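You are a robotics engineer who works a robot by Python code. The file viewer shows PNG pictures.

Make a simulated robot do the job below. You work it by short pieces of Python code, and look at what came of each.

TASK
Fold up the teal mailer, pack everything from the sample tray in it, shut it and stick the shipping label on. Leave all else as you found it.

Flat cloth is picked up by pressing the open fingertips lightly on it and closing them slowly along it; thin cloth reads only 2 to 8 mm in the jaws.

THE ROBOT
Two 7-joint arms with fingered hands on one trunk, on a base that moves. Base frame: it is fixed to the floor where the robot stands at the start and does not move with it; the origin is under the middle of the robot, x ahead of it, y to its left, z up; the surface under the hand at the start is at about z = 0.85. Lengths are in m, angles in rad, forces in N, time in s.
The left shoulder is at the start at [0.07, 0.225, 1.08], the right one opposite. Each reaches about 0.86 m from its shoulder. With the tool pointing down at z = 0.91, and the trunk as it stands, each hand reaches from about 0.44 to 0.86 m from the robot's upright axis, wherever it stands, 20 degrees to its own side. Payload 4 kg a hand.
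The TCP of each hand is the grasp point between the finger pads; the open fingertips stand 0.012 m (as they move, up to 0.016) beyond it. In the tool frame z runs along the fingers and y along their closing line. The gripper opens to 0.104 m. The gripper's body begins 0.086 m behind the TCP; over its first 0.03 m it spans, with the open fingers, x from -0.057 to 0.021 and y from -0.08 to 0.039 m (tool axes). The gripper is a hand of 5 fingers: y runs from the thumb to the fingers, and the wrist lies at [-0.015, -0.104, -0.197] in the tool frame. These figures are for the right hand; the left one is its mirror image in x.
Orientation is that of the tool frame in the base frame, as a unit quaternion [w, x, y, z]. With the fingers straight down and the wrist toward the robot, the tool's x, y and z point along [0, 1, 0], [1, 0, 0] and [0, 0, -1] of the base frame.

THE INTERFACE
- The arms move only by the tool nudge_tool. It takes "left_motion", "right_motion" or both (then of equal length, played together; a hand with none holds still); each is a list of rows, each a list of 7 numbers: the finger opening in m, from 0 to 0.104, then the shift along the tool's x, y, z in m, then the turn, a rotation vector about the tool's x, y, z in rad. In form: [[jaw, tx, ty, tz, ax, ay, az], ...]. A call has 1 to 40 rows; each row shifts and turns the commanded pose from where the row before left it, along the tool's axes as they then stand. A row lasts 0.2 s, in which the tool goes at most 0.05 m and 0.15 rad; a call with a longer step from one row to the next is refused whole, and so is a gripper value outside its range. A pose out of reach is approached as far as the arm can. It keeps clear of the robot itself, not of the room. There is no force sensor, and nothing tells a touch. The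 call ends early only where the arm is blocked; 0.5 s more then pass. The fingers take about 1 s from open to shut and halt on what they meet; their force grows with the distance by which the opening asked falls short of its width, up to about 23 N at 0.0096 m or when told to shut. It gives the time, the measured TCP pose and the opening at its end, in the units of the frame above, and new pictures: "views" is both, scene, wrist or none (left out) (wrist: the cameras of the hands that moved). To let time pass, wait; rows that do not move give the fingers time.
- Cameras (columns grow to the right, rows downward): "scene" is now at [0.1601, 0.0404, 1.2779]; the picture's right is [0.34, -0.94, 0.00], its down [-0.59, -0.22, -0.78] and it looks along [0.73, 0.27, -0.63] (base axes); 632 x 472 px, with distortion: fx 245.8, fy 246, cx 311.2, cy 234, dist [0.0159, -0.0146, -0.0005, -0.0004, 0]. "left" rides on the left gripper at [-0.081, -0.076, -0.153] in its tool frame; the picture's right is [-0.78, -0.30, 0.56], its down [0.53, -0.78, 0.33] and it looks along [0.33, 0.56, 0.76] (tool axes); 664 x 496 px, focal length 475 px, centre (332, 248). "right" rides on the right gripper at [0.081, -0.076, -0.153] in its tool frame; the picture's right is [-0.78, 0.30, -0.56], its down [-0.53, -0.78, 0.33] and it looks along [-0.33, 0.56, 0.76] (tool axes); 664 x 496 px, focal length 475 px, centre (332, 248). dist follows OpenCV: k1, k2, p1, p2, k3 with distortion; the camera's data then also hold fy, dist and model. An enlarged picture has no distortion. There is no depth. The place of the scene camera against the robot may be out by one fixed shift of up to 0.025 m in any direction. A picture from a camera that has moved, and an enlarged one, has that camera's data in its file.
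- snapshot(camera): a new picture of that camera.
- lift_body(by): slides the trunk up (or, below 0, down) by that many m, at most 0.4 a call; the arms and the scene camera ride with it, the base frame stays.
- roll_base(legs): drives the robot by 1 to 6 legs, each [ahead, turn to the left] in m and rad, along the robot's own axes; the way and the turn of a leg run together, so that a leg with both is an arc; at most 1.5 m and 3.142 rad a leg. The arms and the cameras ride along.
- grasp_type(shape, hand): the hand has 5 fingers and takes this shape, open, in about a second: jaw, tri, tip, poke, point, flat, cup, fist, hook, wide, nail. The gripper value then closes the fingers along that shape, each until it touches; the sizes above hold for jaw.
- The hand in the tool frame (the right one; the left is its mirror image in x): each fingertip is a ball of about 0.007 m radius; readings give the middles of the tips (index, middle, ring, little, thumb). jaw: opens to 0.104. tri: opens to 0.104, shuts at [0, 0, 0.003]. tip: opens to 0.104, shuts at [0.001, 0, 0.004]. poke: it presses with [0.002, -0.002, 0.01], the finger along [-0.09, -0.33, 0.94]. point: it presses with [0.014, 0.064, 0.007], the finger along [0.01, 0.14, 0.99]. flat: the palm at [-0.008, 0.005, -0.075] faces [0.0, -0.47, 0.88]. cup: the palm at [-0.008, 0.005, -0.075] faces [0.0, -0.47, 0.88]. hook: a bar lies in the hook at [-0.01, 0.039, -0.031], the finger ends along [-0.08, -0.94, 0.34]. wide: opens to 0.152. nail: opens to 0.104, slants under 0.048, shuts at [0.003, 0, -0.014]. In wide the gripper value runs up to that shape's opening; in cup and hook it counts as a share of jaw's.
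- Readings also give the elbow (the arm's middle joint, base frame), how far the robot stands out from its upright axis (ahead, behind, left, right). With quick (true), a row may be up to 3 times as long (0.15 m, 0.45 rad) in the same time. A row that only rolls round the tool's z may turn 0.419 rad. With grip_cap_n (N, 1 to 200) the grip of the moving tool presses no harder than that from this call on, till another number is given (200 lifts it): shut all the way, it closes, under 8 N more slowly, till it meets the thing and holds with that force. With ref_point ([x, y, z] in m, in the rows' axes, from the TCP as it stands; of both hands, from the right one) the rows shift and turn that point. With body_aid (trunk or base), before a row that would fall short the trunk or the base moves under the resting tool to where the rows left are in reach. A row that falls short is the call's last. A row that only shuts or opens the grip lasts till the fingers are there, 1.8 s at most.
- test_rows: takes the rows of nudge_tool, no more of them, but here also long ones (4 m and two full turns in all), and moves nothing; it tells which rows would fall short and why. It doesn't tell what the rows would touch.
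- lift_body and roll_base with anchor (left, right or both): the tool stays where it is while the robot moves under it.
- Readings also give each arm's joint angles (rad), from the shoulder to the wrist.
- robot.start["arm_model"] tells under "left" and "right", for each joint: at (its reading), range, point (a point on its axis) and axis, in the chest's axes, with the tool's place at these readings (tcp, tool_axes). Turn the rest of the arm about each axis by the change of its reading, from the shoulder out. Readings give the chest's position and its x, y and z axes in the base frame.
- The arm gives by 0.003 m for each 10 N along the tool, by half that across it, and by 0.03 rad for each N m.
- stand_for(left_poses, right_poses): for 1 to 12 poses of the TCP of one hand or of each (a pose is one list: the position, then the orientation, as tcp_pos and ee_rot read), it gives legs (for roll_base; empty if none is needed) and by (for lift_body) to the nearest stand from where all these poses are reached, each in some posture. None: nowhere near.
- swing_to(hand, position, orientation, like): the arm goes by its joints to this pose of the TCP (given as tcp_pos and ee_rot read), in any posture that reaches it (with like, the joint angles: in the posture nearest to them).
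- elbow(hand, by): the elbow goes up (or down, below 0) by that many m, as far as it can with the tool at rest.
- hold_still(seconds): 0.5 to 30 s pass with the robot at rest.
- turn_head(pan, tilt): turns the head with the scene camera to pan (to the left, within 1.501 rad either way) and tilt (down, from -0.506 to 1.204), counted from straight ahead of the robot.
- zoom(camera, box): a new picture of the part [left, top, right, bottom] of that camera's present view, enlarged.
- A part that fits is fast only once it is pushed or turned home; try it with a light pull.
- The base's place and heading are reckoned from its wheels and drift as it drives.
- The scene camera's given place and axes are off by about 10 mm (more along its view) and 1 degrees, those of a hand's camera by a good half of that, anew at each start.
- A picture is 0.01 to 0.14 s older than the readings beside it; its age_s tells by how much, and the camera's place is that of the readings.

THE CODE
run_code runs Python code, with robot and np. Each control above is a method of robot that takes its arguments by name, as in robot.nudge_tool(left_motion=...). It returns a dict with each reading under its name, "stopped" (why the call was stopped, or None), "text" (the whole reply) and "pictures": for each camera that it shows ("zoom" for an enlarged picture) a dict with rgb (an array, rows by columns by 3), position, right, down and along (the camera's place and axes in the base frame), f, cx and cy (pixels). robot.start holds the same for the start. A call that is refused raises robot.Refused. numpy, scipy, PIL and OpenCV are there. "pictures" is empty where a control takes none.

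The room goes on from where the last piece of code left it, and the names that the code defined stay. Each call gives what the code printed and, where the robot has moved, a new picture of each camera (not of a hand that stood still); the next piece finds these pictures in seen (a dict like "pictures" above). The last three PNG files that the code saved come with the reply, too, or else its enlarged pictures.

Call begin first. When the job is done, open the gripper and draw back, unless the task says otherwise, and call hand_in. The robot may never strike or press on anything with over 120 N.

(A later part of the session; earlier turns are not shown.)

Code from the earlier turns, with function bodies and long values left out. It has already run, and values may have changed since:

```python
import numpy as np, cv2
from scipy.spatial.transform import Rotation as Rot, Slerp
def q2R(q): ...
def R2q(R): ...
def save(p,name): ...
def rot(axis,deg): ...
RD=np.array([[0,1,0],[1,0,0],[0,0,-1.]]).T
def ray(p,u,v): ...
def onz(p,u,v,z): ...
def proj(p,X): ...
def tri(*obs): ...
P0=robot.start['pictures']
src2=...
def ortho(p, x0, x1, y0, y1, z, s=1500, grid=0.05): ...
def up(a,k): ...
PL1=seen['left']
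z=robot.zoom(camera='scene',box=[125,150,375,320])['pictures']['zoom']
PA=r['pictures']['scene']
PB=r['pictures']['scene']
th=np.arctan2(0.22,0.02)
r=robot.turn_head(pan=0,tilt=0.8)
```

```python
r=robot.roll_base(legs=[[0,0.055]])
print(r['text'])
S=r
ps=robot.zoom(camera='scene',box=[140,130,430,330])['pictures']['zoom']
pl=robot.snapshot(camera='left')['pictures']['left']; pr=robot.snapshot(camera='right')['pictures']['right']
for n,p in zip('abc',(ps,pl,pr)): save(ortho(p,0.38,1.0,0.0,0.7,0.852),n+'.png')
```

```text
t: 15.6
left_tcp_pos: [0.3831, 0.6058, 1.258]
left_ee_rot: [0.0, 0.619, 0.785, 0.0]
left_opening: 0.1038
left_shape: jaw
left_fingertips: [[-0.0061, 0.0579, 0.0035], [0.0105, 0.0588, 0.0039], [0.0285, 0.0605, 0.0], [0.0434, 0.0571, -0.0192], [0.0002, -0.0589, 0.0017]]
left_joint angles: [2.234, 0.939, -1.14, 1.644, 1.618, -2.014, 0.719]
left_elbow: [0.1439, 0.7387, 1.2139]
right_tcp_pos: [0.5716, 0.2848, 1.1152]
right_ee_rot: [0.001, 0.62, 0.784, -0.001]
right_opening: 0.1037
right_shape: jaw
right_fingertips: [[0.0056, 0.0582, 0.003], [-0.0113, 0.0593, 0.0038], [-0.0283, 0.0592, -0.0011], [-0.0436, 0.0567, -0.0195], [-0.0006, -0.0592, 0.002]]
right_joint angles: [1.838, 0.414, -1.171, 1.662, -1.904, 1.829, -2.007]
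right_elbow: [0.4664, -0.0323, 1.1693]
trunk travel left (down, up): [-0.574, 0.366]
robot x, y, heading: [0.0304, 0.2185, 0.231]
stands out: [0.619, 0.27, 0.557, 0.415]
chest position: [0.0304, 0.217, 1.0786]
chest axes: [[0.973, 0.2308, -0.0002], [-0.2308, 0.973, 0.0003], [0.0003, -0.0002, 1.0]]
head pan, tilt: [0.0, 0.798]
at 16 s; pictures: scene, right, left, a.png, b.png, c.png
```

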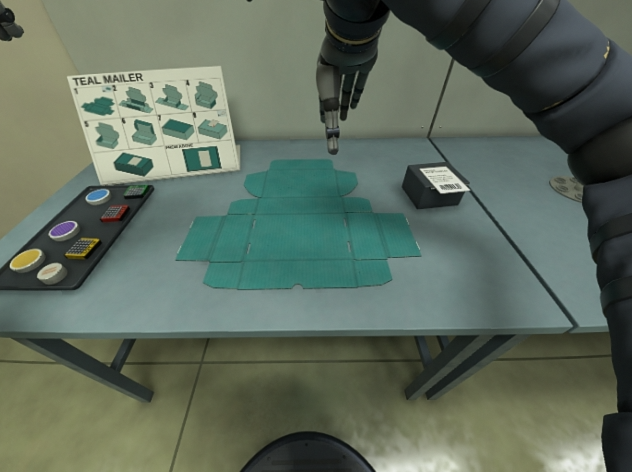

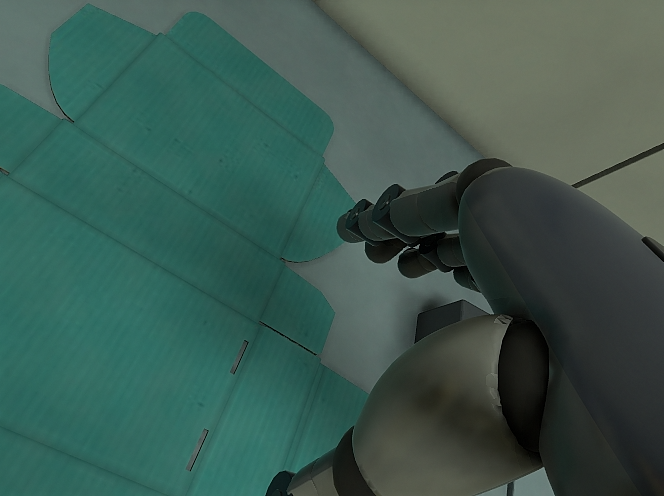

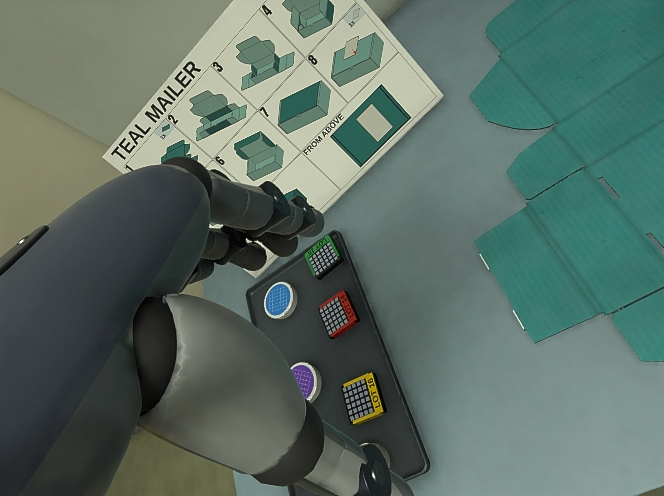

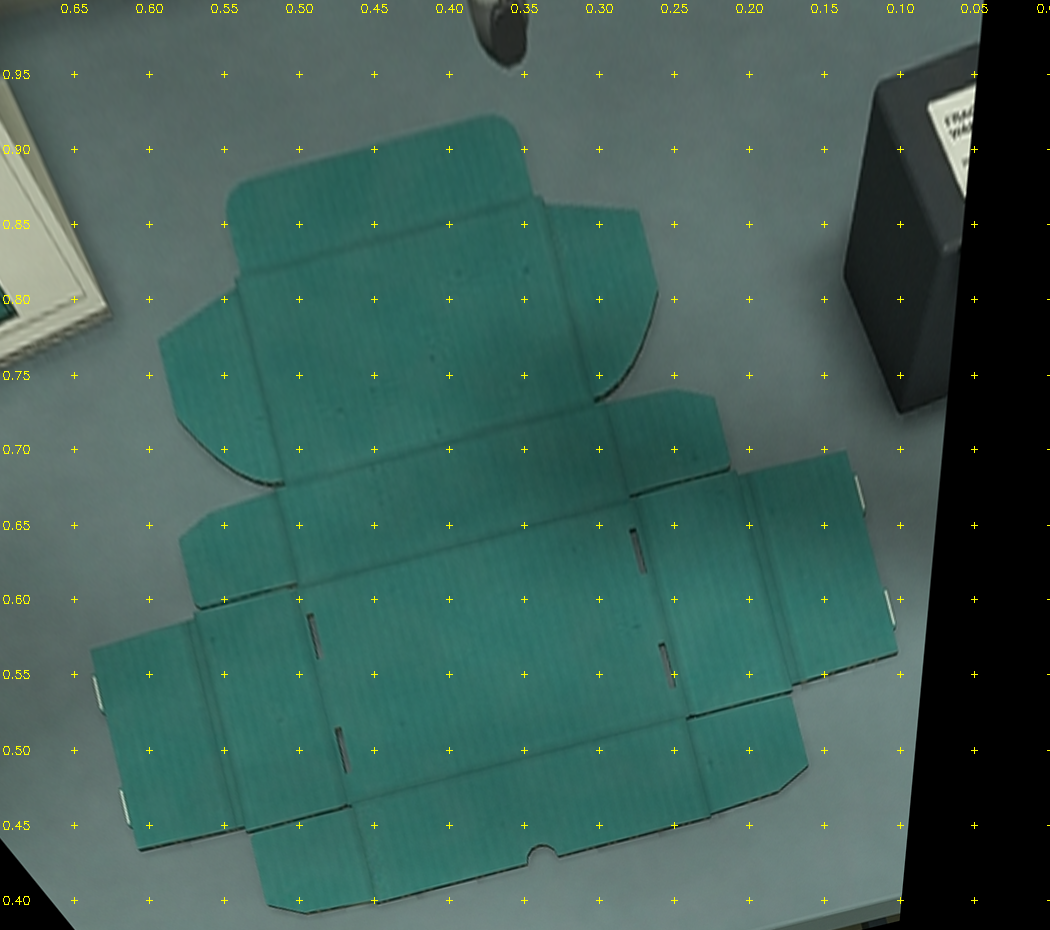

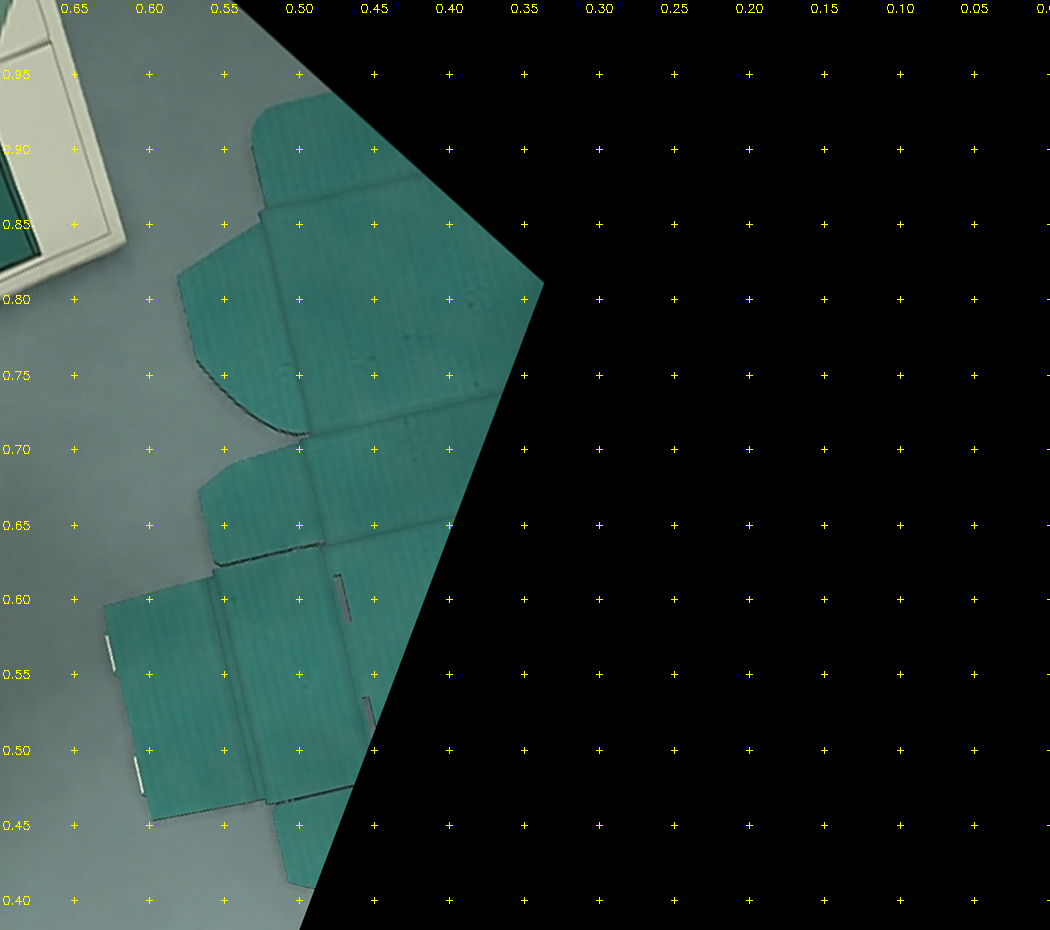

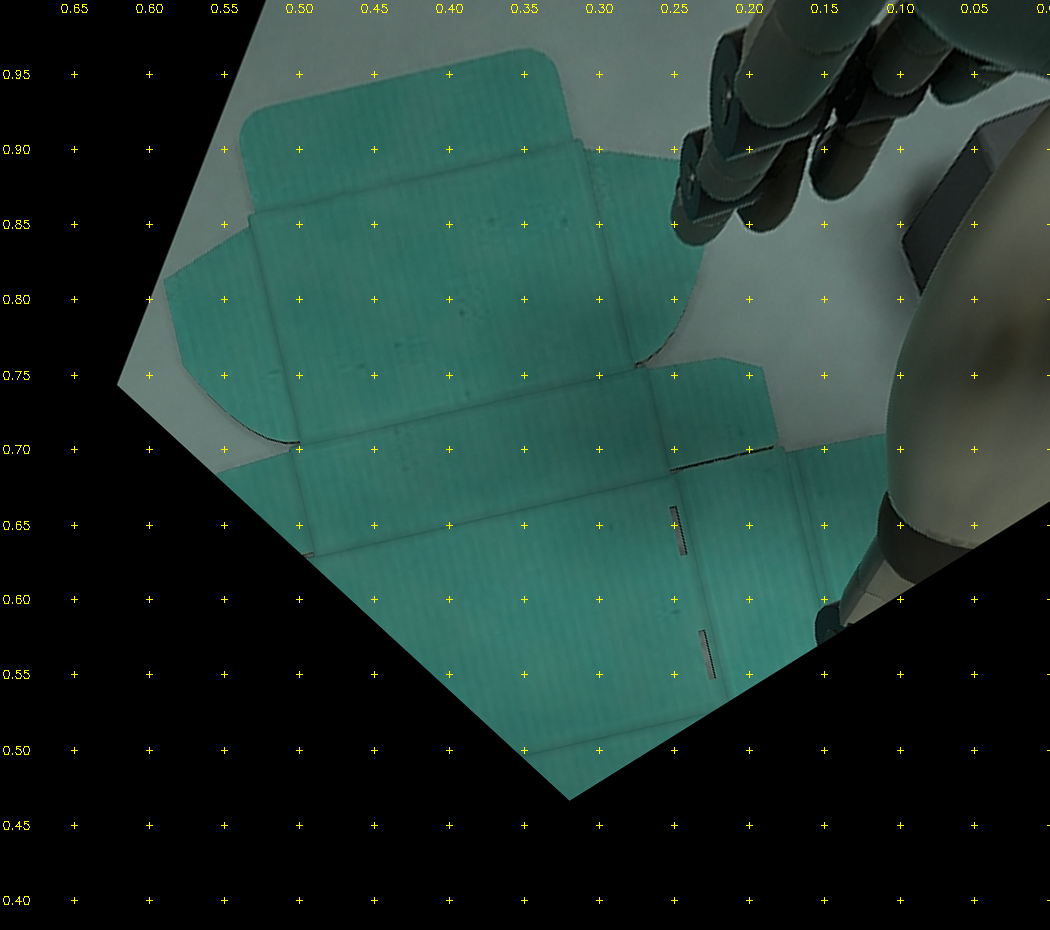

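```python
src3=r'''
WO=np.array([0.0304,0.2178,0.]); WH=0.231
RW=rot('z',np.degrees(WH))
def toW(p): return RW.T@(np.array(p,float)-WO)
def toB(p): return RW@np.array(p,float)+WO
CAL={}
def camW(p,name=None):
    q=dict(p); q['position']=toW(p['position'])
    for k in ('right','down','along'): q[k]=RW.T@np.array(p[k])
    q['name']=name
    return q
ST={}
def upd(r):
    for k,v in r.items():
        if k not in('pictures','text'): ST[k]=v
    return r
def pose(h): return toW(ST[h+'_tcp_pos']),RW.T@q2R(ST[h+'_ee_rot'])
def tips(h):
    p,R=pose(h); return p+np.array(ST[h+'_fingertips'])@R.T
C={};J={'left':0.104,'right':0.104}
def sync(h=None):
    for k in ([h] if h else ['left','right']): C[k]=pose(k)
def ang(R1,R2): return np.linalg.norm(Rot.from_matrix(R1.T@R2).as_rotvec())
def seg(p0,R0,p1,R1,n):
    rv=Rot.from_matrix(R0.T@R1).as_rotvec()
    return [(p0+(p1-p0)*(i+1)/n,R0@Rot.from_rotvec(rv*(i+1)/n).as_matrix()) for i in range(n)]
def torows(p,R,path):
    rows=[]
    for p1,R1,j in path:
        rows.append([float(j)]+[float(x) for x in R.T@(p1-p)]+[float(x) for x in Rot.from_matrix(R.T@R1).as_rotvec()])
        p,R=p1,R1
    return rows
def norm_wp(h,wps):
    out=[];p,R=C[h];j=J[h]
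    for w in wps:
        if w is None: w=(None,)
        w=tuple(w)+(None,)*3
        p=p if w[0] is None else np.array(w[0],float); R=R if w[1] is None else w[1]; j=j if w[2] is None else w[2]
        out.append((p,R,j))
    return out
def plan(wp,v,w):
    wp={h:norm_wp(h,x) for h,x in wp.items()}
    N=max(len(x) for x in wp.values())
    for h in wp: wp[h]+= [wp[h][-1]]*(N-len(wp[h]))
    cur={h:C[h]+(J[h],) for h in wp}; path={h:[] for h in wp}
    for i in range(N):
        n=1
        for h in wp:
            n=max(n,int(np.ceil(np.linalg.norm(wp[h][i][0]-cur[h][0])/v-1e-6)),int(np.ceil(ang(cur[h][1],wp[h][i][1])/w-1e-6)))
        for h in wp:
            j0,j1=cur[h][2],wp[h][i][2]
            path[h]+=[(a,b,j1) for k,(a,b) in enumerate(seg(cur[h][0],cur[h][1],wp[h][i][0],wp[h][i][1],n))]
            cur[h]=wp[h][i]
    return path
def report(hs=('left','right')):
    for h in hs:
        p,R=pose(h); print(h,'tcp',p,'err mm',np.round((p-C[h][0])*1000,1),'rot err %.1f'%np.degrees(ang(R,C[h][1])),'open %.4f'%ST[h+'_opening'],'q',np.round(ST[h+'_joint angles'],2))
class Stop(Exception): pass
def mv(left=None,right=None,v=0.03,w=0.12,quiet=False,**kw):
    wp={h:x for h,x in (('left',left),('right',right)) if x is not None}
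    path=plan(wp,v,w); n=len(next(iter(path.values())))
    for i in range(0,n,40):
        a={h+'_motion':torows(*C[h],path[h][i:i+40]) for h in path}
        r=upd(robot.nudge_tool(**a,**kw))
        for h in path:
            e=path[h][i:i+40][-1]; C[h]=(e[0],e[1]); J[h]=e[2]
        if r['stopped']:
            print('STOPPED',r['stopped']); report(path.keys())
            for h in path: sync(h)
            raise Stop(r['stopped'])
    extra=[l for l in r['text'].split('\n') if l.split(':')[0] not in r and not l.startswith(('left joints allow','right joints allow'))]
    if extra: print('NOTE',extra)
    if not quiet: report(path.keys())
    return r
def test(left=None,right=None):
    a={}
    for h,x in (('left',left),('right',right)):
        if x is not None: a[h+'_motion']=torows(*C[h],norm_wp(h,x))
    r=robot.test_rows(**a); return r['text']
def shape(h,s):
    r=upd(robot.grasp_type(shape=s,hand=h)); J[h]={'wide':0.152}.get(s,0.104); return r
def fix(p,name):
    q=camW(p,name)
    if name in CAL:
        dt,dr=CAL[name]
        Rc=np.stack([q['right'],q['down'],q['along']],1)
        base=q.get('baseR',Rc)
        q['position']=q['position']+base@dt
        D=base@Rot.from_rotvec(dr).as_matrix()@base.T
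        for k in ('right','down','along'): q[k]=D@q[k]
    return q
def snap(name): return fix(robot.snapshot(camera=name)['pictures'][name],name)
def zoom(name,box): return fix(robot.zoom(camera=name,box=[float(b) for b in box])['pictures']['zoom'],name)
AM=robot.start['arm_model']
def fk(h,q,full=False):
    m=AM[h]; R=np.eye(3); t=np.zeros(3); pts=[];axs=[]
    for i in range(7):
        a=np.array(m['axis'][i]);p=np.array(m['point'][i])
        pts.append(R@p+t);axs.append(R@a)
        th=q[i]-m['at'][i]; K=np.array([[0,-a[2],a[1]],[a[2],0,-a[0]],[-a[1],a[0],0]])
        Ri=np.eye(3)+np.sin(th)*K+(1-np.cos(th))*K@K
        t=R@(p-Ri@p)+t; R=R@Ri
    P=R@np.array(m['tcp'])+t; RR=R@np.array(m['tool_axes']).T
    return (P,RR,np.array(pts),np.array(axs)) if full else (P,RR)
def chest(): return toW(ST['chest position']),RW.T@np.array(ST['chest axes']).T
def ik(h,p,R,q0=None,cz=None,cx=None,it=60):
    cp,cR=chest(); cp=cp.copy()
    if cz is not None: cp[2]=cz
    if cx is not None: cp[0]=cx
    p=cR.T@(np.array(p)-cp); R=cR.T@R
    rg=np.array(AM[h]['range']); q=np.array(ST[h+'_joint angles'] if q0 is None else q0,float)
    for _ in range(it):
        P,RR,pts,axs=fk(h,q,True)
        e=np.r_[p-P,0.3*Rot.from_matrix(R@RR.T).as_rotvec()]
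        if np.linalg.norm(e)<3e-4: break
        Jm=np.r_[np.cross(axs,P-pts).T,0.3*axs.T]
        for rep in range(3):
            dq=Jm.T@np.linalg.solve(Jm@Jm.T+1e-4*np.eye(6),e)
            bad=((q<=rg[:,0]+1e-6)&(dq<0))|((q>=rg[:,1]-1e-6)&(dq>0))
            if not bad.any(): break
            Jm[:,bad]=0
        s=np.abs(dq).max()
        if s>0.3: dq*=0.3/s
        q=np.clip(q+dq,rg[:,0],rg[:,1])
    return q,np.linalg.norm(e)
'''
open('h2.py','w').write(src3); exec(src3)
upd(S); sync(); report()
for h in ('left','right'):
    P,RR=fk(h,ST[h+'_joint angles']); cp,cR=chest(); print(cR@P+cp); print(pose(h)[1])
print(test(left=[([0.5,0.2,1.0],RD)],right=[([0.5,-0.2,1.0],RD)]))
```

```text
left tcp [0.4322 0.2969 1.258 ] err mm [0. 0. 0.] rot err 0.0 open 0.1038 q [ 2.23  0.94 -1.14  1.64  1.62 -2.01  0.72]
right tcp [ 0.5422 -0.0587  1.1152] err mm [0. 0. 0.] rot err 0.0 open 0.1037 q [ 1.84  0.41 -1.17  1.66 -1.9   1.83 -2.01]
[0.4317 0.2964 1.2585]
[[-0.0044  1.      0.    ]
 [ 1.      0.0044  0.    ]
 [ 0.      0.     -1.    ]]
[ 0.5423 -0.0607  1.1155]
[[-0.0016  1.     -0.0003]
 [ 1.      0.0016 -0.0028]
 [-0.0028 -0.0003 -1.    ]]
every row is in reach
left fingertips at the last pose, as now bent (base frame): [[0.529, 0.535, 0.998], [0.526, 0.552, 0.997], [0.523, 0.568, 1.001], [0.516, 0.582, 1.02], [0.413, 0.514, 0.999]]
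right fingertips at the last pose, as now bent (base frame): [[0.618, 0.156, 0.997], [0.623, 0.14, 0.996], [0.627, 0.123, 1.0], [0.629, 0.108, 1.019], [0.506, 0.123, 0.998]]
at 16 s; pictures: scene
```

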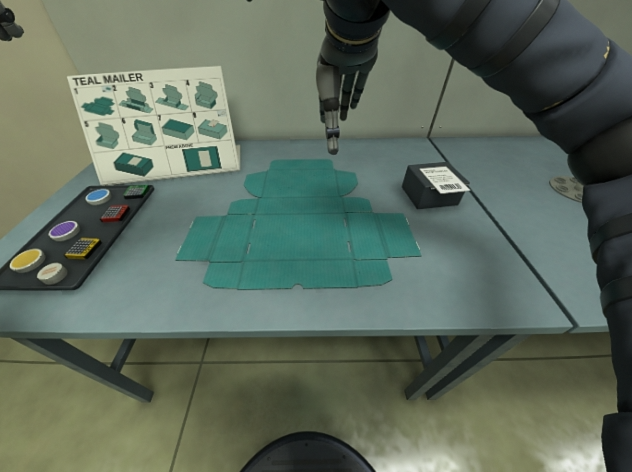

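```python
mv(left=[([0.48,0.25,1.12],RD)],right=[([0.48,-0.25,1.12],RD)])
r=upd(robot.lift_body(by=0.15)); sync(); report()
mv(left=[([0.52,0.22,1.02],RD)],right=[([0.52,-0.22,1.02],RD)])
V={}
def grab(tag):
    V[tag]={n:camW(robot.snapshot(camera=n)['pictures'][n],n) for n in ('left','right')}
grab(0)
print(ST['chest position'],ST['left_elbow'],ST['right_elbow'])
```

```text
left tcp [0.4799 0.2521 1.12  ] err mm [-0.1  2.1  0. ] rot err 0.4 open 0.1038 q [ 2.08  1.03 -1.38  1.95  1.54 -1.66  0.9 ]
right tcp [ 0.4815 -0.2514  1.1212] err mm [ 1.5 -1.4  1.2] rot err 0.2 open 0.1037 q [ 1.89  1.01 -1.14  1.96 -1.67  1.77 -2.24]
left tcp [0.4817 0.2525 1.2691] err mm [0. 0. 0.] rot err 0.0 open 0.1038 q [ 2.08  1.04 -1.38  1.95  1.53 -1.66  0.9 ]
right tcp [ 0.4801 -0.2535  1.2696] err mm [0. 0. 0.] rot err 0.0 open 0.1037 q [ 1.9   1.01 -1.16  1.96 -1.67  1.76 -2.24]
left tcp [0.5183 0.2215 1.022 ] err mm [-1.7  1.5  2. ] rot err 0.4 open 0.1038 q [ 1.62  1.04 -1.66  2.13  0.97 -1.25  1.2 ]
right tcp [ 0.5203 -0.2182  1.0223] err mm [0.3 1.8 2.3] rot err 0.2 open 0.1037 q [ 1.45  1.04 -1.46  2.13 -2.2   1.32 -1.99]
[0.0295, 0.2168, 1.2279] [0.1593, 0.7644, 1.2332] [0.3911, -0.2093, 1.2085]
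at 23 s; pictures: scene, right, left
```

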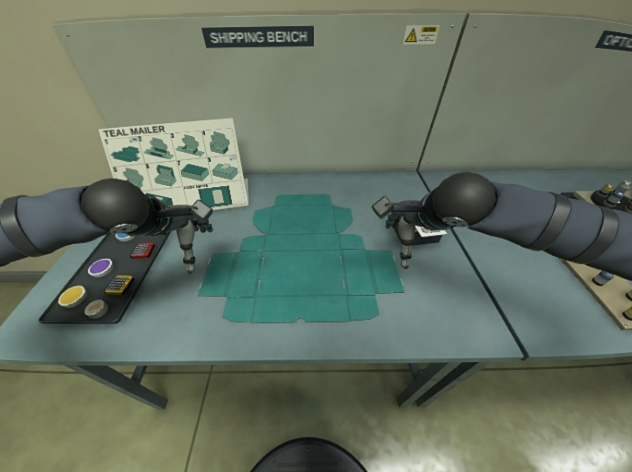

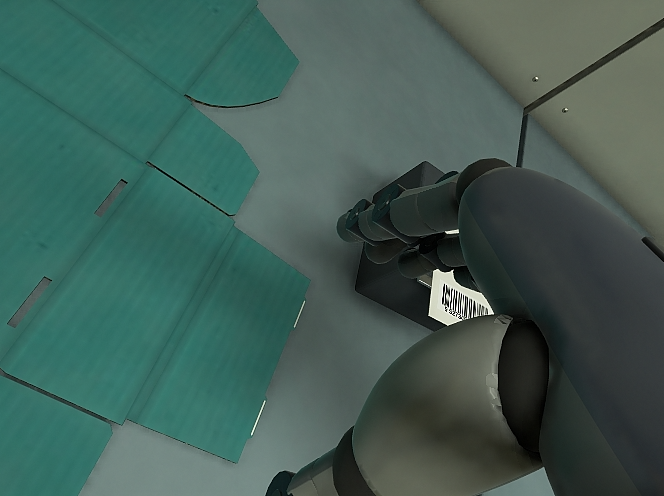

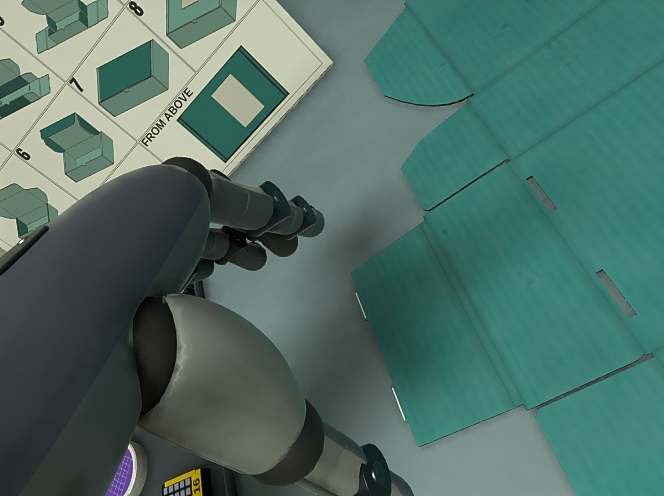

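```python
MIR=np.diag([1,-1,1.]); MX=np.diag([-1,1,1.])
def mirR(R): return MIR@R@MX
def mirp(p): return np.array(p,float)*[1,-1,1]
def both(wps,**kw):
    L=[None if w is None else (None if w[0] is None else mirp(w[0]),None if len(w)<2 or w[1] is None else mirR(w[1]))+tuple(w[2:]) for w in wps]
    return mv(left=L,right=wps,**kw)
poses=[([0.56,-0.16,1.10],rot('z',35)@RD),([0.48,-0.18,1.0],rot('z',50)@RD),([0.52,-0.2,1.0],rot('z',30)@rot('y',-30)@RD),([0.58,-0.14,1.06],rot('y',20)@RD),([0.46,-0.14,1.15],RD)]
for i,(p,R) in enumerate(poses):
    both([(p,R)]); grab(i+1)
save(np.vstack([np.hstack([cv2.resize(V[i][n]['rgb'],None,fx=.45,fy=.45) for i in range(1,6)]) for n in ('left','right')]),'a.png')
```

```text
left tcp [0.5602 0.1599 1.0992] err mm [ 0.2 -0.1 -0.8] rot err 0.6 open 0.1038 q [ 1.71  0.9  -1.54  1.84  1.45 -1.08  0.4 ]
right tcp [ 0.5604 -0.1582  1.1003] err mm [0.4 1.8 0.3] rot err 0.5 open 0.1037 q [ 1.56  0.89 -1.35  1.85 -1.75  1.17 -2.76]
left tcp [0.4808 0.1788 1.003 ] err mm [ 0.8 -1.2  3. ] rot err 0.4 open 0.1038 q [ 1.53  1.11 -1.62  2.08  1.44 -0.87  0.13]
right tcp [ 0.4807 -0.1783  1.0008] err mm [0.7 1.7 0.8] rot err 0.3 open 0.1037 q [ 1.43  1.12 -1.5   2.09 -1.74  0.9  -3.01]
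left tcp [0.5189 0.1994 1.0001] err mm [-1.1 -0.6  0.1] rot err 0.5 open 0.1038 q [ 1.06  1.3  -1.39  2.21  0.28 -0.45  1.1 ]
right tcp [ 0.5194 -0.1979  1.0005] err mm [-0.6  2.1  0.5] rot err 0.3 open 0.1037 q [ 0.97  1.3  -1.29  2.21 -2.83  0.46 -2.08]
left tcp [0.5794 0.1416 1.059 ] err mm [-0.6  1.6 -1. ] rot err 0.2 open 0.1038 q [ 1.62  0.6  -1.47  1.54  1.36 -1.52  0.94]
right tcp [ 0.5811 -0.1381  1.0602] err mm [1.1 1.9 0.2] rot err 0.4 open 0.1037 q [ 1.53  0.58 -1.34  1.54 -1.85  1.6  -2.22]
left tcp [0.4611 0.1396 1.15  ] err mm [ 1.1 -0.4  0. ] rot err 0.4 open 0.1038 q [ 1.77  0.82 -1.36  2.23  1.26 -1.66  1.37]
right tcp [ 0.4606 -0.1394  1.1503] err mm [0.6 0.6 0.3] rot err 0.5 open 0.1037 q [ 1.66  0.8  -1.23  2.23 -1.91  1.74 -1.79]
at 35 s; pictures: scene, right, left, a.png
```

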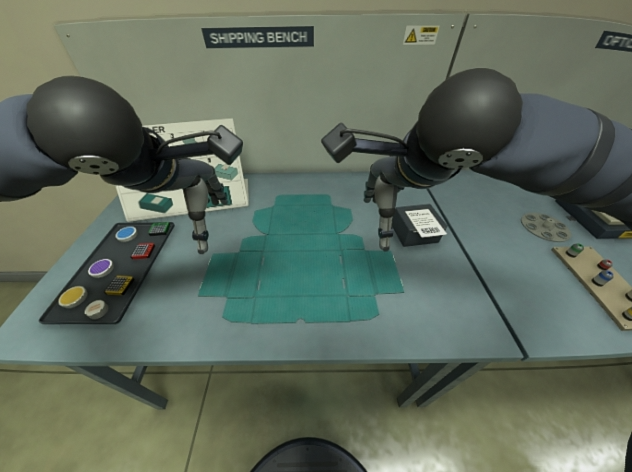

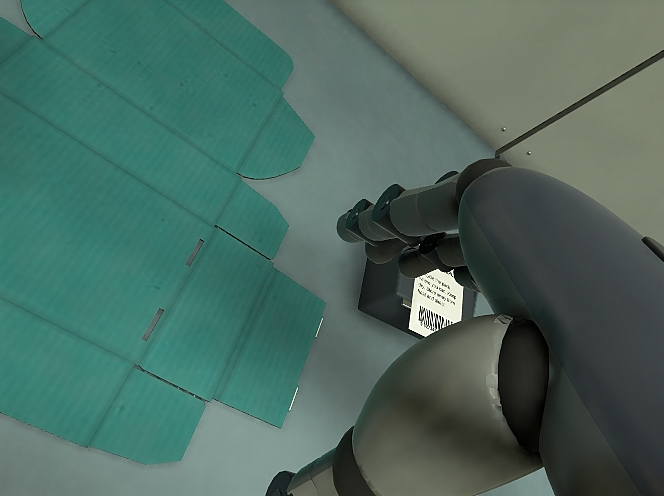

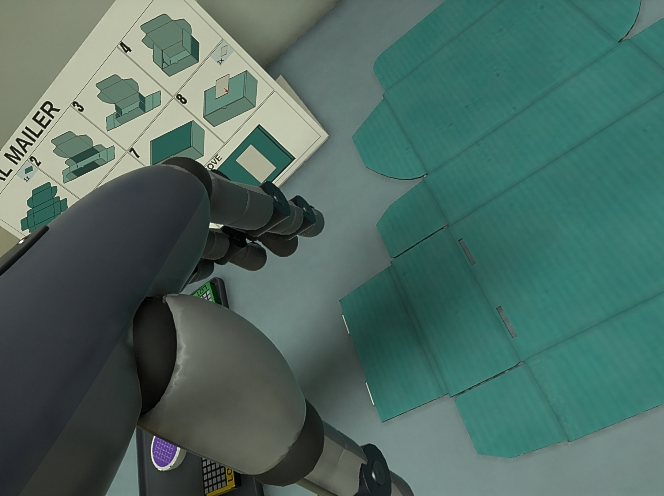

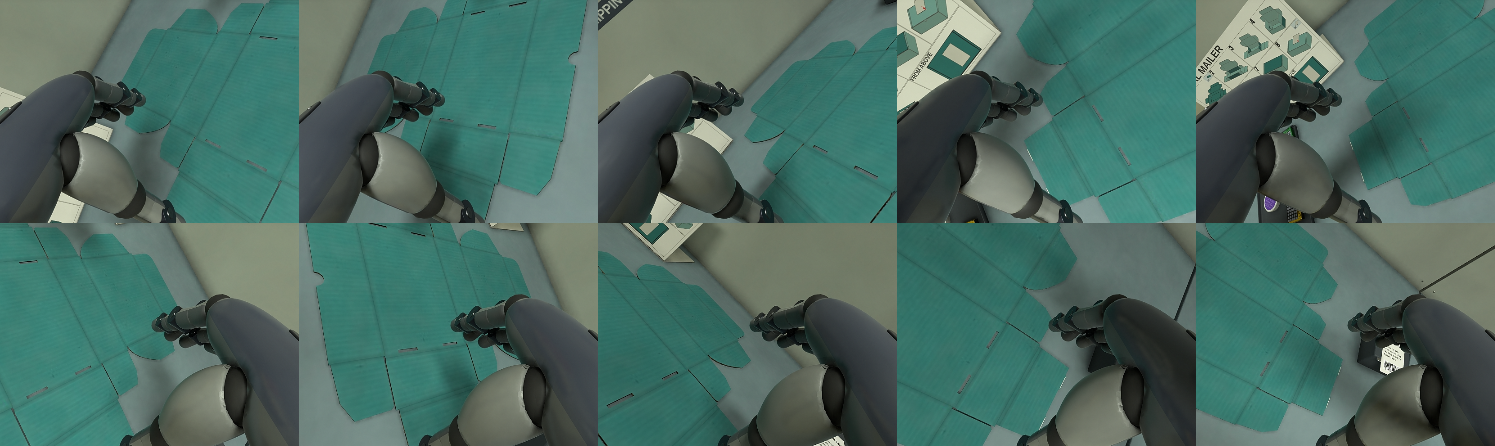

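```python
PSfull=snap('scene')
PS=zoom('scene',[185,170,420,340])
E=(0.36,0.98,-0.32,0.32)
save(ortho(PS,*E,0.852),'a.png')
oL=ortho(V[5]['left'],*E,0.852);oR=ortho(V[5]['right'],*E,0.852)
save(np.hstack([oL[:,:480],oR[:,480:]]),'b.png')
```

```text
at 35 s; pictures: a.png, b.png
```

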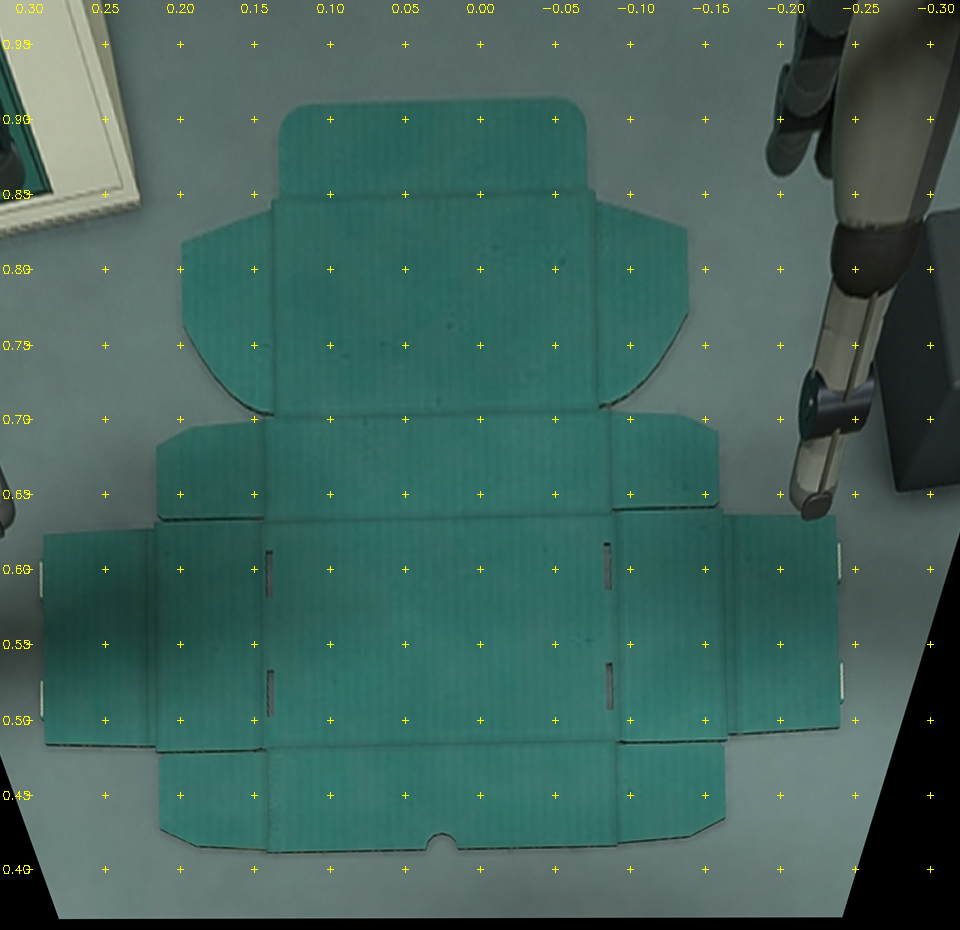

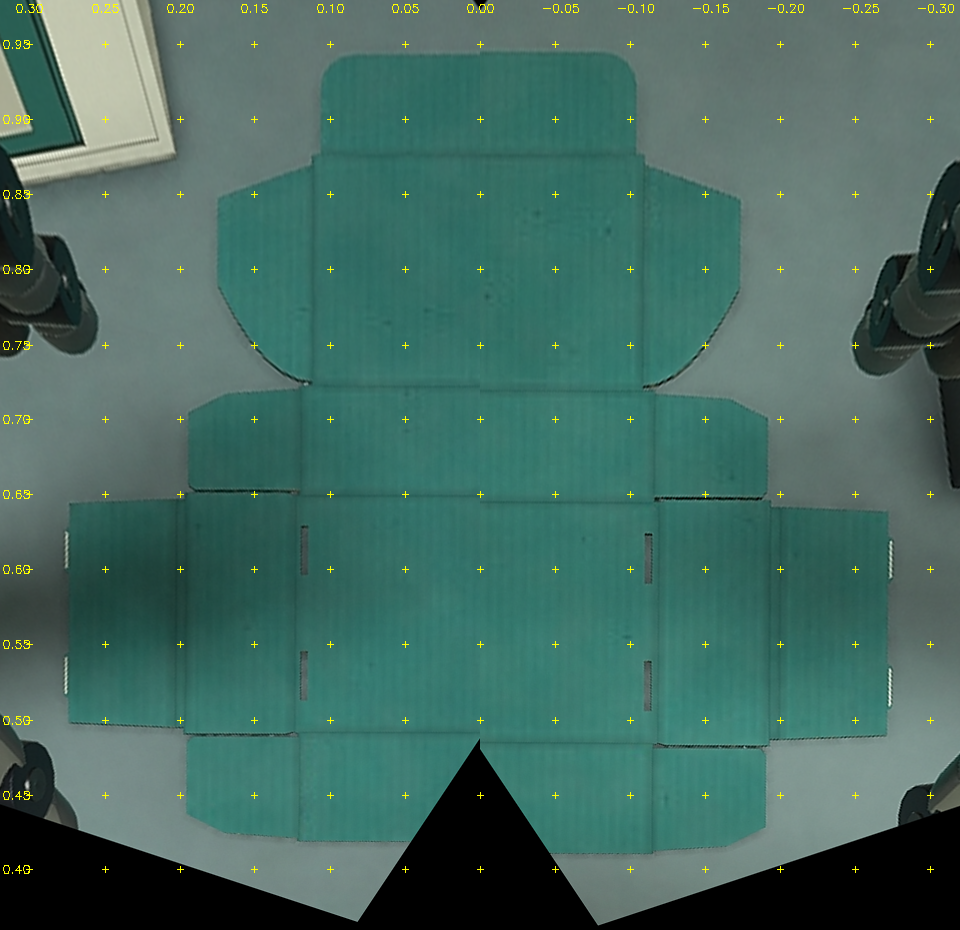

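```python
from scipy.optimize import least_squares
s=1500
def feat(im):
    a=im.astype('f4')+5
    t=(a[...,1]-a[...,0])/(a[...,1]+a[...,0])
    return cv2.GaussianBlur(t,(0,0),1.2)
oL=ortho(V[5]['left'],*E,0.852,grid=0);oR=ortho(V[5]['right'],*E,0.852,grid=0)
FL=[(304,550),(304,675),(70,503),(70,723),(187,735),(187,497),(195,405),(305,385),(219,198),(314,157),(332,64),(190,818)]
FR=[(648,558),(648,686),(888,512),(887,735),(767,745),(769,503),(762,412),(652,389),(740,200),(642,156),(626,62),(762,828)]
F=[(oL,f) for f in FL]+[(oR,f) for f in FR]
hw=32
T=[feat(o)[r-hw:r+hw+1,c-hw:c+hw+1] for o,(c,r) in F]
X0=np.array([[0.98-(r+.5)/s,0.32-(c+.5)/s] for o,(c,r) in F])
views=[(n,V[i][n]) for i in range(6) for n in('left','right')]+[('scene',PS)]
obs=[]
for vi,(n,p) in enumerate(views):
    o=ortho(p,0.30,1.04,-0.38,0.38,0.852,grid=0); fo=feat(o); valid=(o.sum(2)>0)
    off=(0,0) if n!='scene' else (-37,20)
    for k,(_,(c,r)) in enumerate(F):
        c2,r2=c+90+off[0],r+90+off[1]; m=22 if n!='scene' else 40
        if not valid[r2-hw-8:r2+hw+8,c2-hw-8:c2+hw+8].all(): continue
        res=cv2.matchTemplate(fo[r2-hw-m:r2+hw+m+1,c2-hw-m:c2+hw+m+1],T[k],cv2.TM_CCOEFF_NORMED)
        _,mx,_,(a,b)=cv2.minMaxLoc(res)
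        if mx<(0.9 if k%12>1 else 0.7) or a in(0,2*m) or b in (0,2*m): continue
        X=[1.04-(r2-m+b+.5)/s,0.38-(c2-m+a+.5)/s,0.852]
        obs.append((vi,k,proj(p,X)[0]))
print(len(obs),np.bincount([o[0] for o in obs]))
names=['left','right','scene']
def app(p,d):
    q=dict(p);B=np.stack([p['right'],p['down'],p['along']],1) if p['name']!='scene' else np.stack([PSfull['right'],PSfull['down'],PSfull['along']],1)
    q['position']=p['position']+B@d[:3];D=B@Rot.from_rotvec(d[3:]).as_matrix()@B.T
    for k in('right','down','along'):q[k]=D@p[k]
    return q
def res(x):
    d=x[:18].reshape(3,6);z=x[18];XY=x[19:].reshape(-1,2);out=[]
    ps=[app(p,d[names.index(n)]) for n,p in views]
    for vi,k,uv in obs:
        out.append((onz(ps[vi],*uv,z)[:2]-XY[k])/0.001)
    pri=np.r_[d[:2,:3].ravel()/0.005,d[:2,3:].ravel()/0.01,d[2,:3]/0.03,d[2,3:]/0.02]
    return np.r_[np.concatenate(out),pri]
sol=least_squares(res,np.r_[np.zeros(18),0.852,X0.ravel()],loss='soft_l1',x_scale=0.001)
d=sol.x[:18].reshape(3,6);print(d,sol.x[18]);XY=sol.x[19:].reshape(-1,2);print(np.c_[XY[:12],XY[12:]])
rr=res(sol.x)[:2*len(obs)];print('rms',rr.std(),np.abs(rr).max())
print(np.allclose(PS['along'],PSfull['along']))
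```

```text
119 [ 7  4 11  9  8  8 10  7  7  6 11  9 22]
[[ 0.0002  0.0016 -0.0027  0.0031 -0.0071  0.0015]
 [ 0.0036 -0.0028  0.0082  0.0007  0.0018 -0.0006]
 [ 0.0227 -0.0028 -0.0227  0.0153  0.0076  0.0184]] 0.8530512792987525
[[ 0.6146  0.1196  0.6137 -0.1158]
 [ 0.5304  0.1196  0.5294 -0.1164]
 [ 0.6468  0.2765  0.6444 -0.2748]
 [ 0.4982  0.2761  0.4971 -0.2745]
 [ 0.4906  0.198   0.4903 -0.195 ]
 [ 0.6504  0.1978  0.6511 -0.1957]
 [ 0.7123  0.1923  0.7104 -0.191 ]
 [ 0.7252  0.1186  0.7257 -0.1179]
 [ 0.8515  0.1766  0.8504 -0.1763]
 [ 0.8787  0.113   0.8797 -0.1116]
 [ 0.9418  0.1008  0.9416 -0.101 ]
 [ 0.435   0.1971  0.4352 -0.1914]]
rms 0.7786713805915021 7.4263017221252445
True
at 35 s; pictures: none, as the robot has not moved
```

```python
for i,n in enumerate(names): CAL[n]=(d[i,:3].copy(),d[i,3:].copy())
PS=zoom('scene',[185,170,420,340])
pl=app(V[5]['left'],d[0]);pr=app(V[5]['right'],d[1])
oL=ortho(pl,0.40,0.96,0,0.3,0.853,s=2000,grid=0.02);oR=ortho(pr,0.40,0.96,-0.3,0,0.853,s=2000,grid=0.02)
save(np.hstack([oL,oR]),'a.png')
save(zoom('scene',[215,290,305,335]),'b.png')
save(zoom('right',[230,280,340,440]),'c.png')
```

```text
at 35 s; pictures: a.png, b.png, c.png
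```

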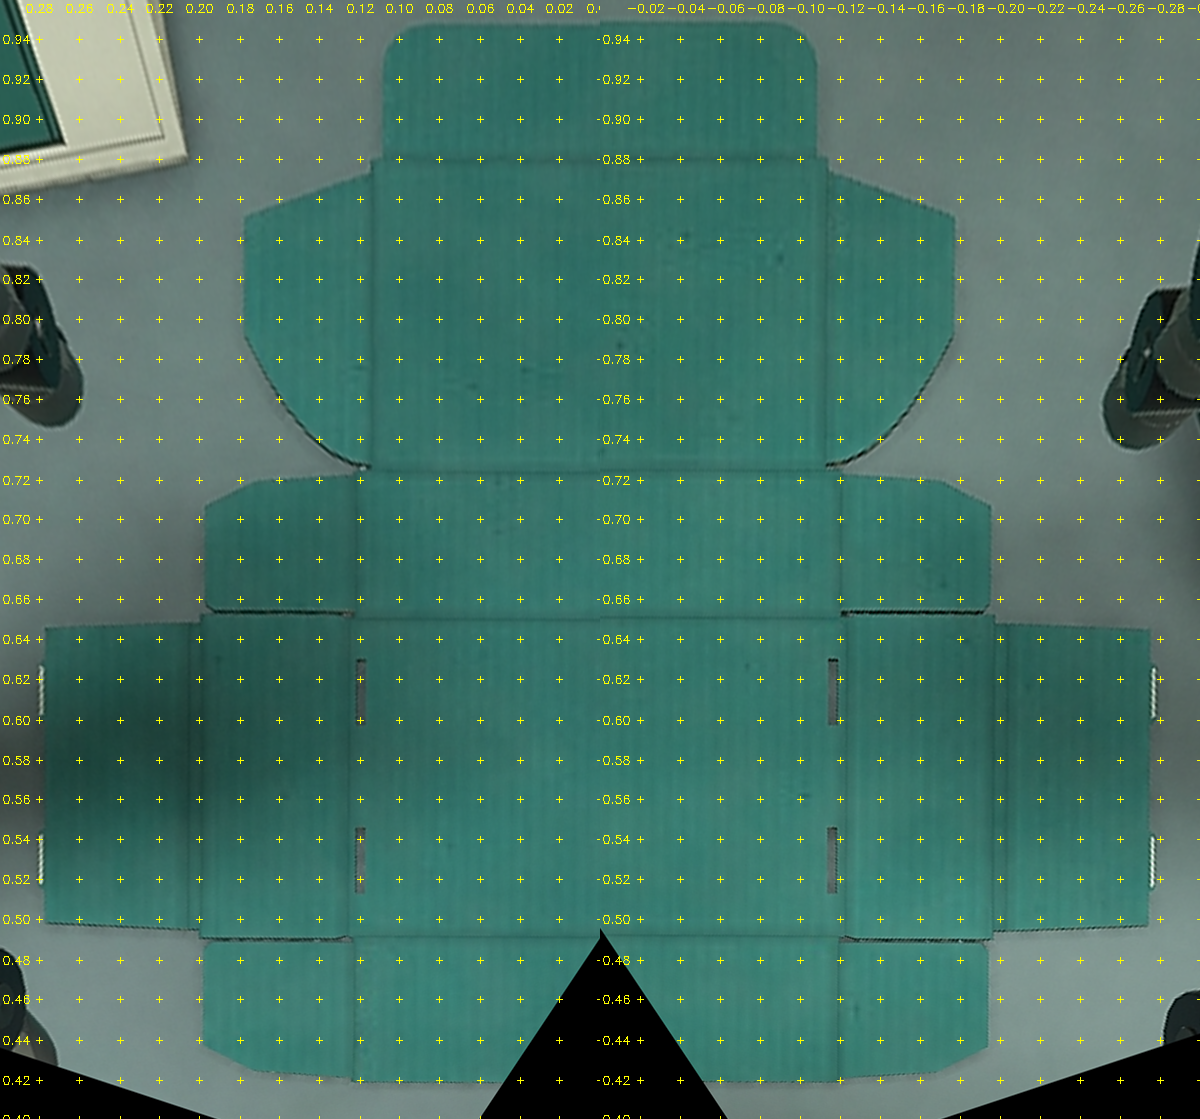

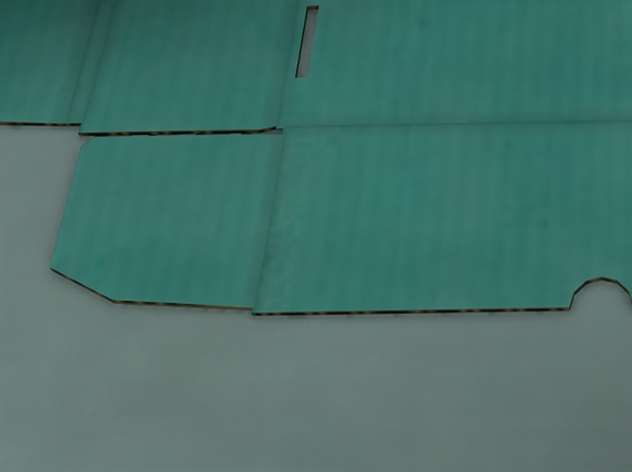

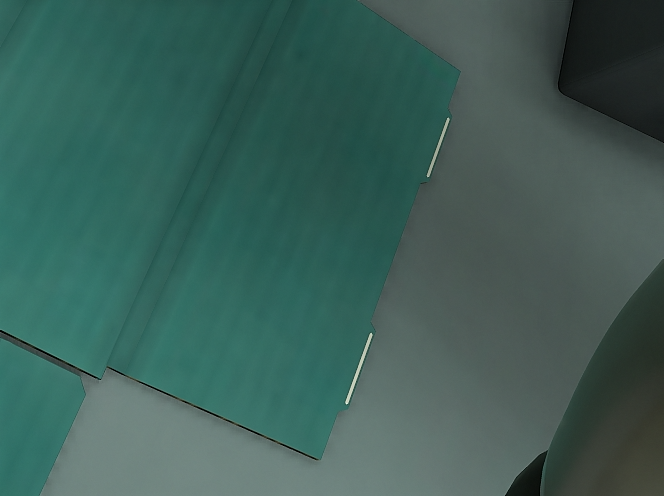

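```python
mv(left=[([0.48,0.28,1.12],RD)],right=[([0.46,-0.03,1.10],rot('z',80)@rot('y',-25)@RD)])
shape('right','nail')
for j in (0.104,0.06,0.048,0.03,0.015,0.0):
    mv(right=[(None,None,j)],quiet=True); print(j,ST['right_opening'],ST['right_fingertips'])
    if j in (0.048,0.03,0.0):
        u,v=proj(snap('scene'),pose('right')[0])[0]
        save(zoom('scene',[u-70,v-65,u+70,v+40]),'%s.png'%{0.048:'a',0.03:'b',0.0:'c'}[j])
```

```text
left tcp [0.477  0.2583 1.1244] err mm [ -3.  -21.7   4.4] rot err 0.4 open 0.1038 q [ 1.67  1.2  -1.36  2.23  1.23 -1.46  1.03]
right tcp [ 0.4602 -0.0509  1.1126] err mm [  0.2 -20.9  12.6] rot err 17.4 open 0.1037 q [ 1.42  0.97 -1.29  2.16 -1.62  0.74 -3.01]
0.104 0.104 [[0.0003, 0.0578, 0.0016], [-0.0097, -0.0048, -0.0462], [-0.0249, -0.0071, -0.0564], [-0.0358, -0.0091, -0.0607], [-0.0002, -0.0598, 0.0016]]
0.06 0.0604 [[0.0, 0.0373, -0.0045], [-0.009, -0.0047, -0.0485], [-0.0242, -0.0071, -0.0549], [-0.0367, -0.0083, -0.0622], [0.001, -0.0368, -0.0055]]
0.048 0.0487 [[0.0007, 0.0303, -0.0139], [-0.009, -0.0035, -0.0471], [-0.0242, -0.0071, -0.0549], [-0.0359, -0.0081, -0.0614], [0.0012, -0.0319, -0.0137]]
0.03 0.0305 [[0.0021, 0.0219, -0.0143], [-0.009, -0.0035, -0.0471], [-0.0242, -0.0071, -0.0549], [-0.0362, -0.0095, -0.0622], [0.0026, -0.0234, -0.0151]]
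0.015 0.0146 [[0.0033, 0.0132, -0.0141], [-0.0086, -0.0037, -0.0482], [-0.0246, -0.0071, -0.0561], [-0.0358, -0.0081, -0.0622], [0.0019, -0.0154, -0.0153]]
0.0 0.0 [[0.0041, 0.004, -0.0137], [-0.0091, -0.0042, -0.0469], [-0.0253, -0.007, -0.0553], [-0.0359, -0.0079, -0.0601], [0.0023, -0.0076, -0.0156]]
at 46 s; pictures: scene, right, left, a.png, b.png, c.png
```

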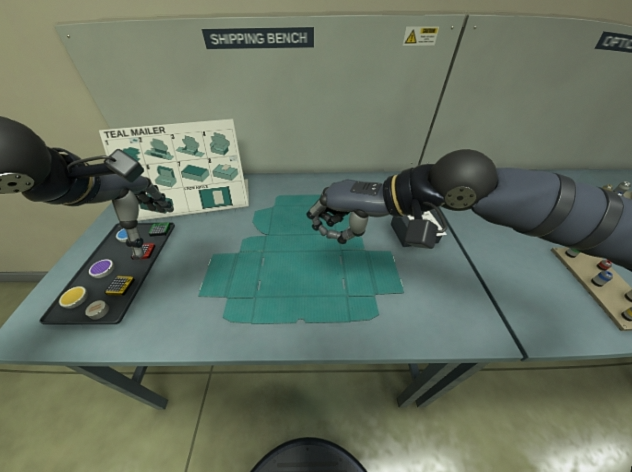

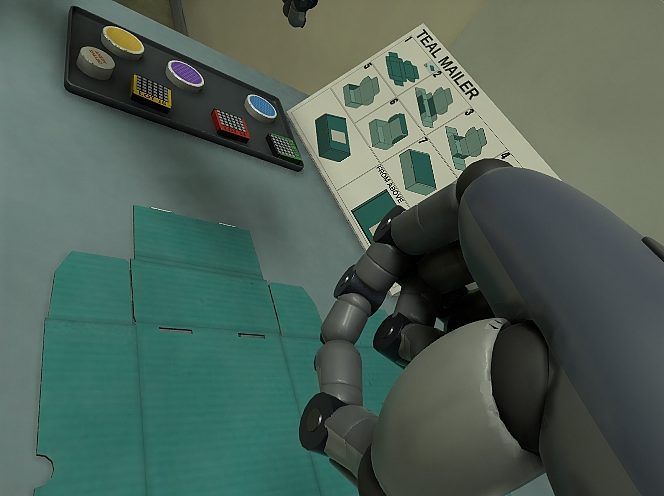

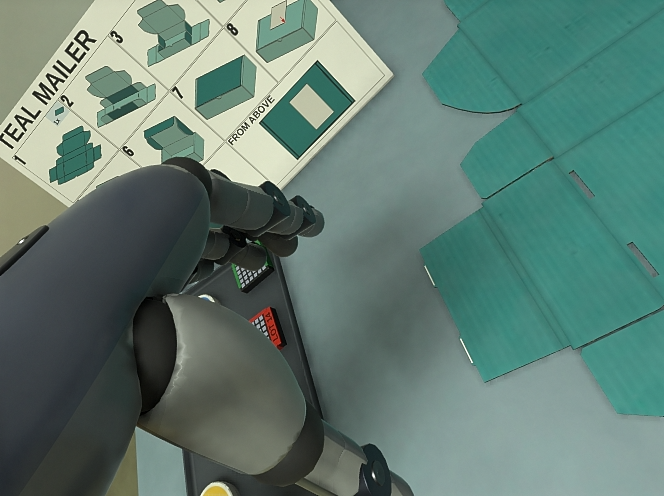

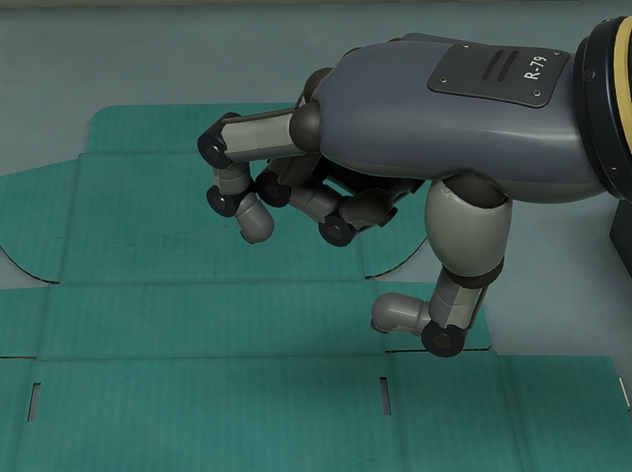

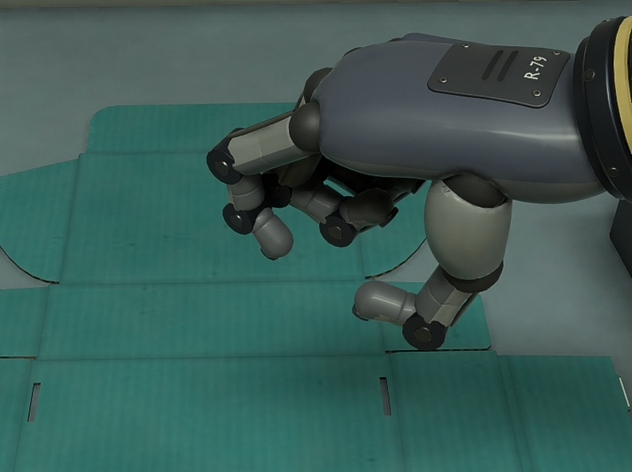

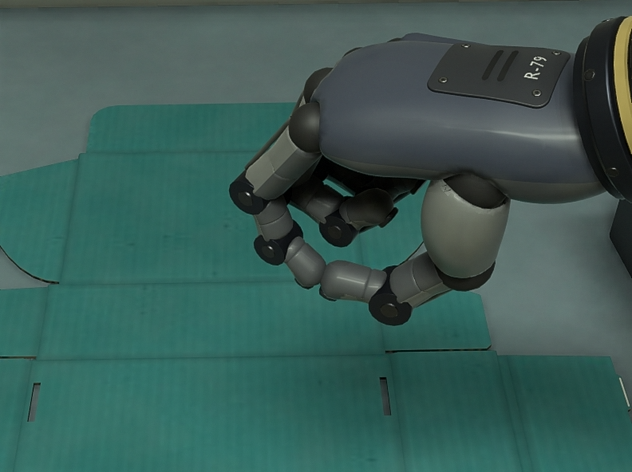

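```python
sync()
mv(right=[(None,None,0.03)],quiet=True)
ps=snap('scene'); t=tips('right'); u,v=proj(ps,(t[0]+t[4])/2)[0]
z=zoom('scene',[u-30,v-25,u+30,v+20]); im=up(z['rgb'],1.6)
for uv in proj(z,t): cv2.circle(im,tuple(int(1.6*a) for a in uv),3,(255,0,0),-1)
save(im,'a.png')
save(zoom('right',[250,260,450,490]),'b.png')
r=robot.test_rows(right_motion=[[0.03,0,0,0,0,0,-0.5]]); print(r['text'],r.keys())
```

```text
right hand would fall short: row 1 (row 1: joint 7 at its end (1 is at the shoulder); short by 0.001 m and 0.489 rad; another posture of the arm reaches the last pose; with body_aid the robot looks for a place from which the rows are in reach)
right fingertips at the last pose, as now bent (base frame): [[0.482, 0.288, 1.131], [0.498, 0.255, 1.155], [0.514, 0.253, 1.164], [0.525, 0.253, 1.171], [0.494, 0.247, 1.117]] dict_keys(['stopped', 'text', 'right hand would fall short', 'right fingertips at the last pose, as now bent (base frame)', 'pictures'])
at 47 s; pictures: scene, right, a.png, b.png
```

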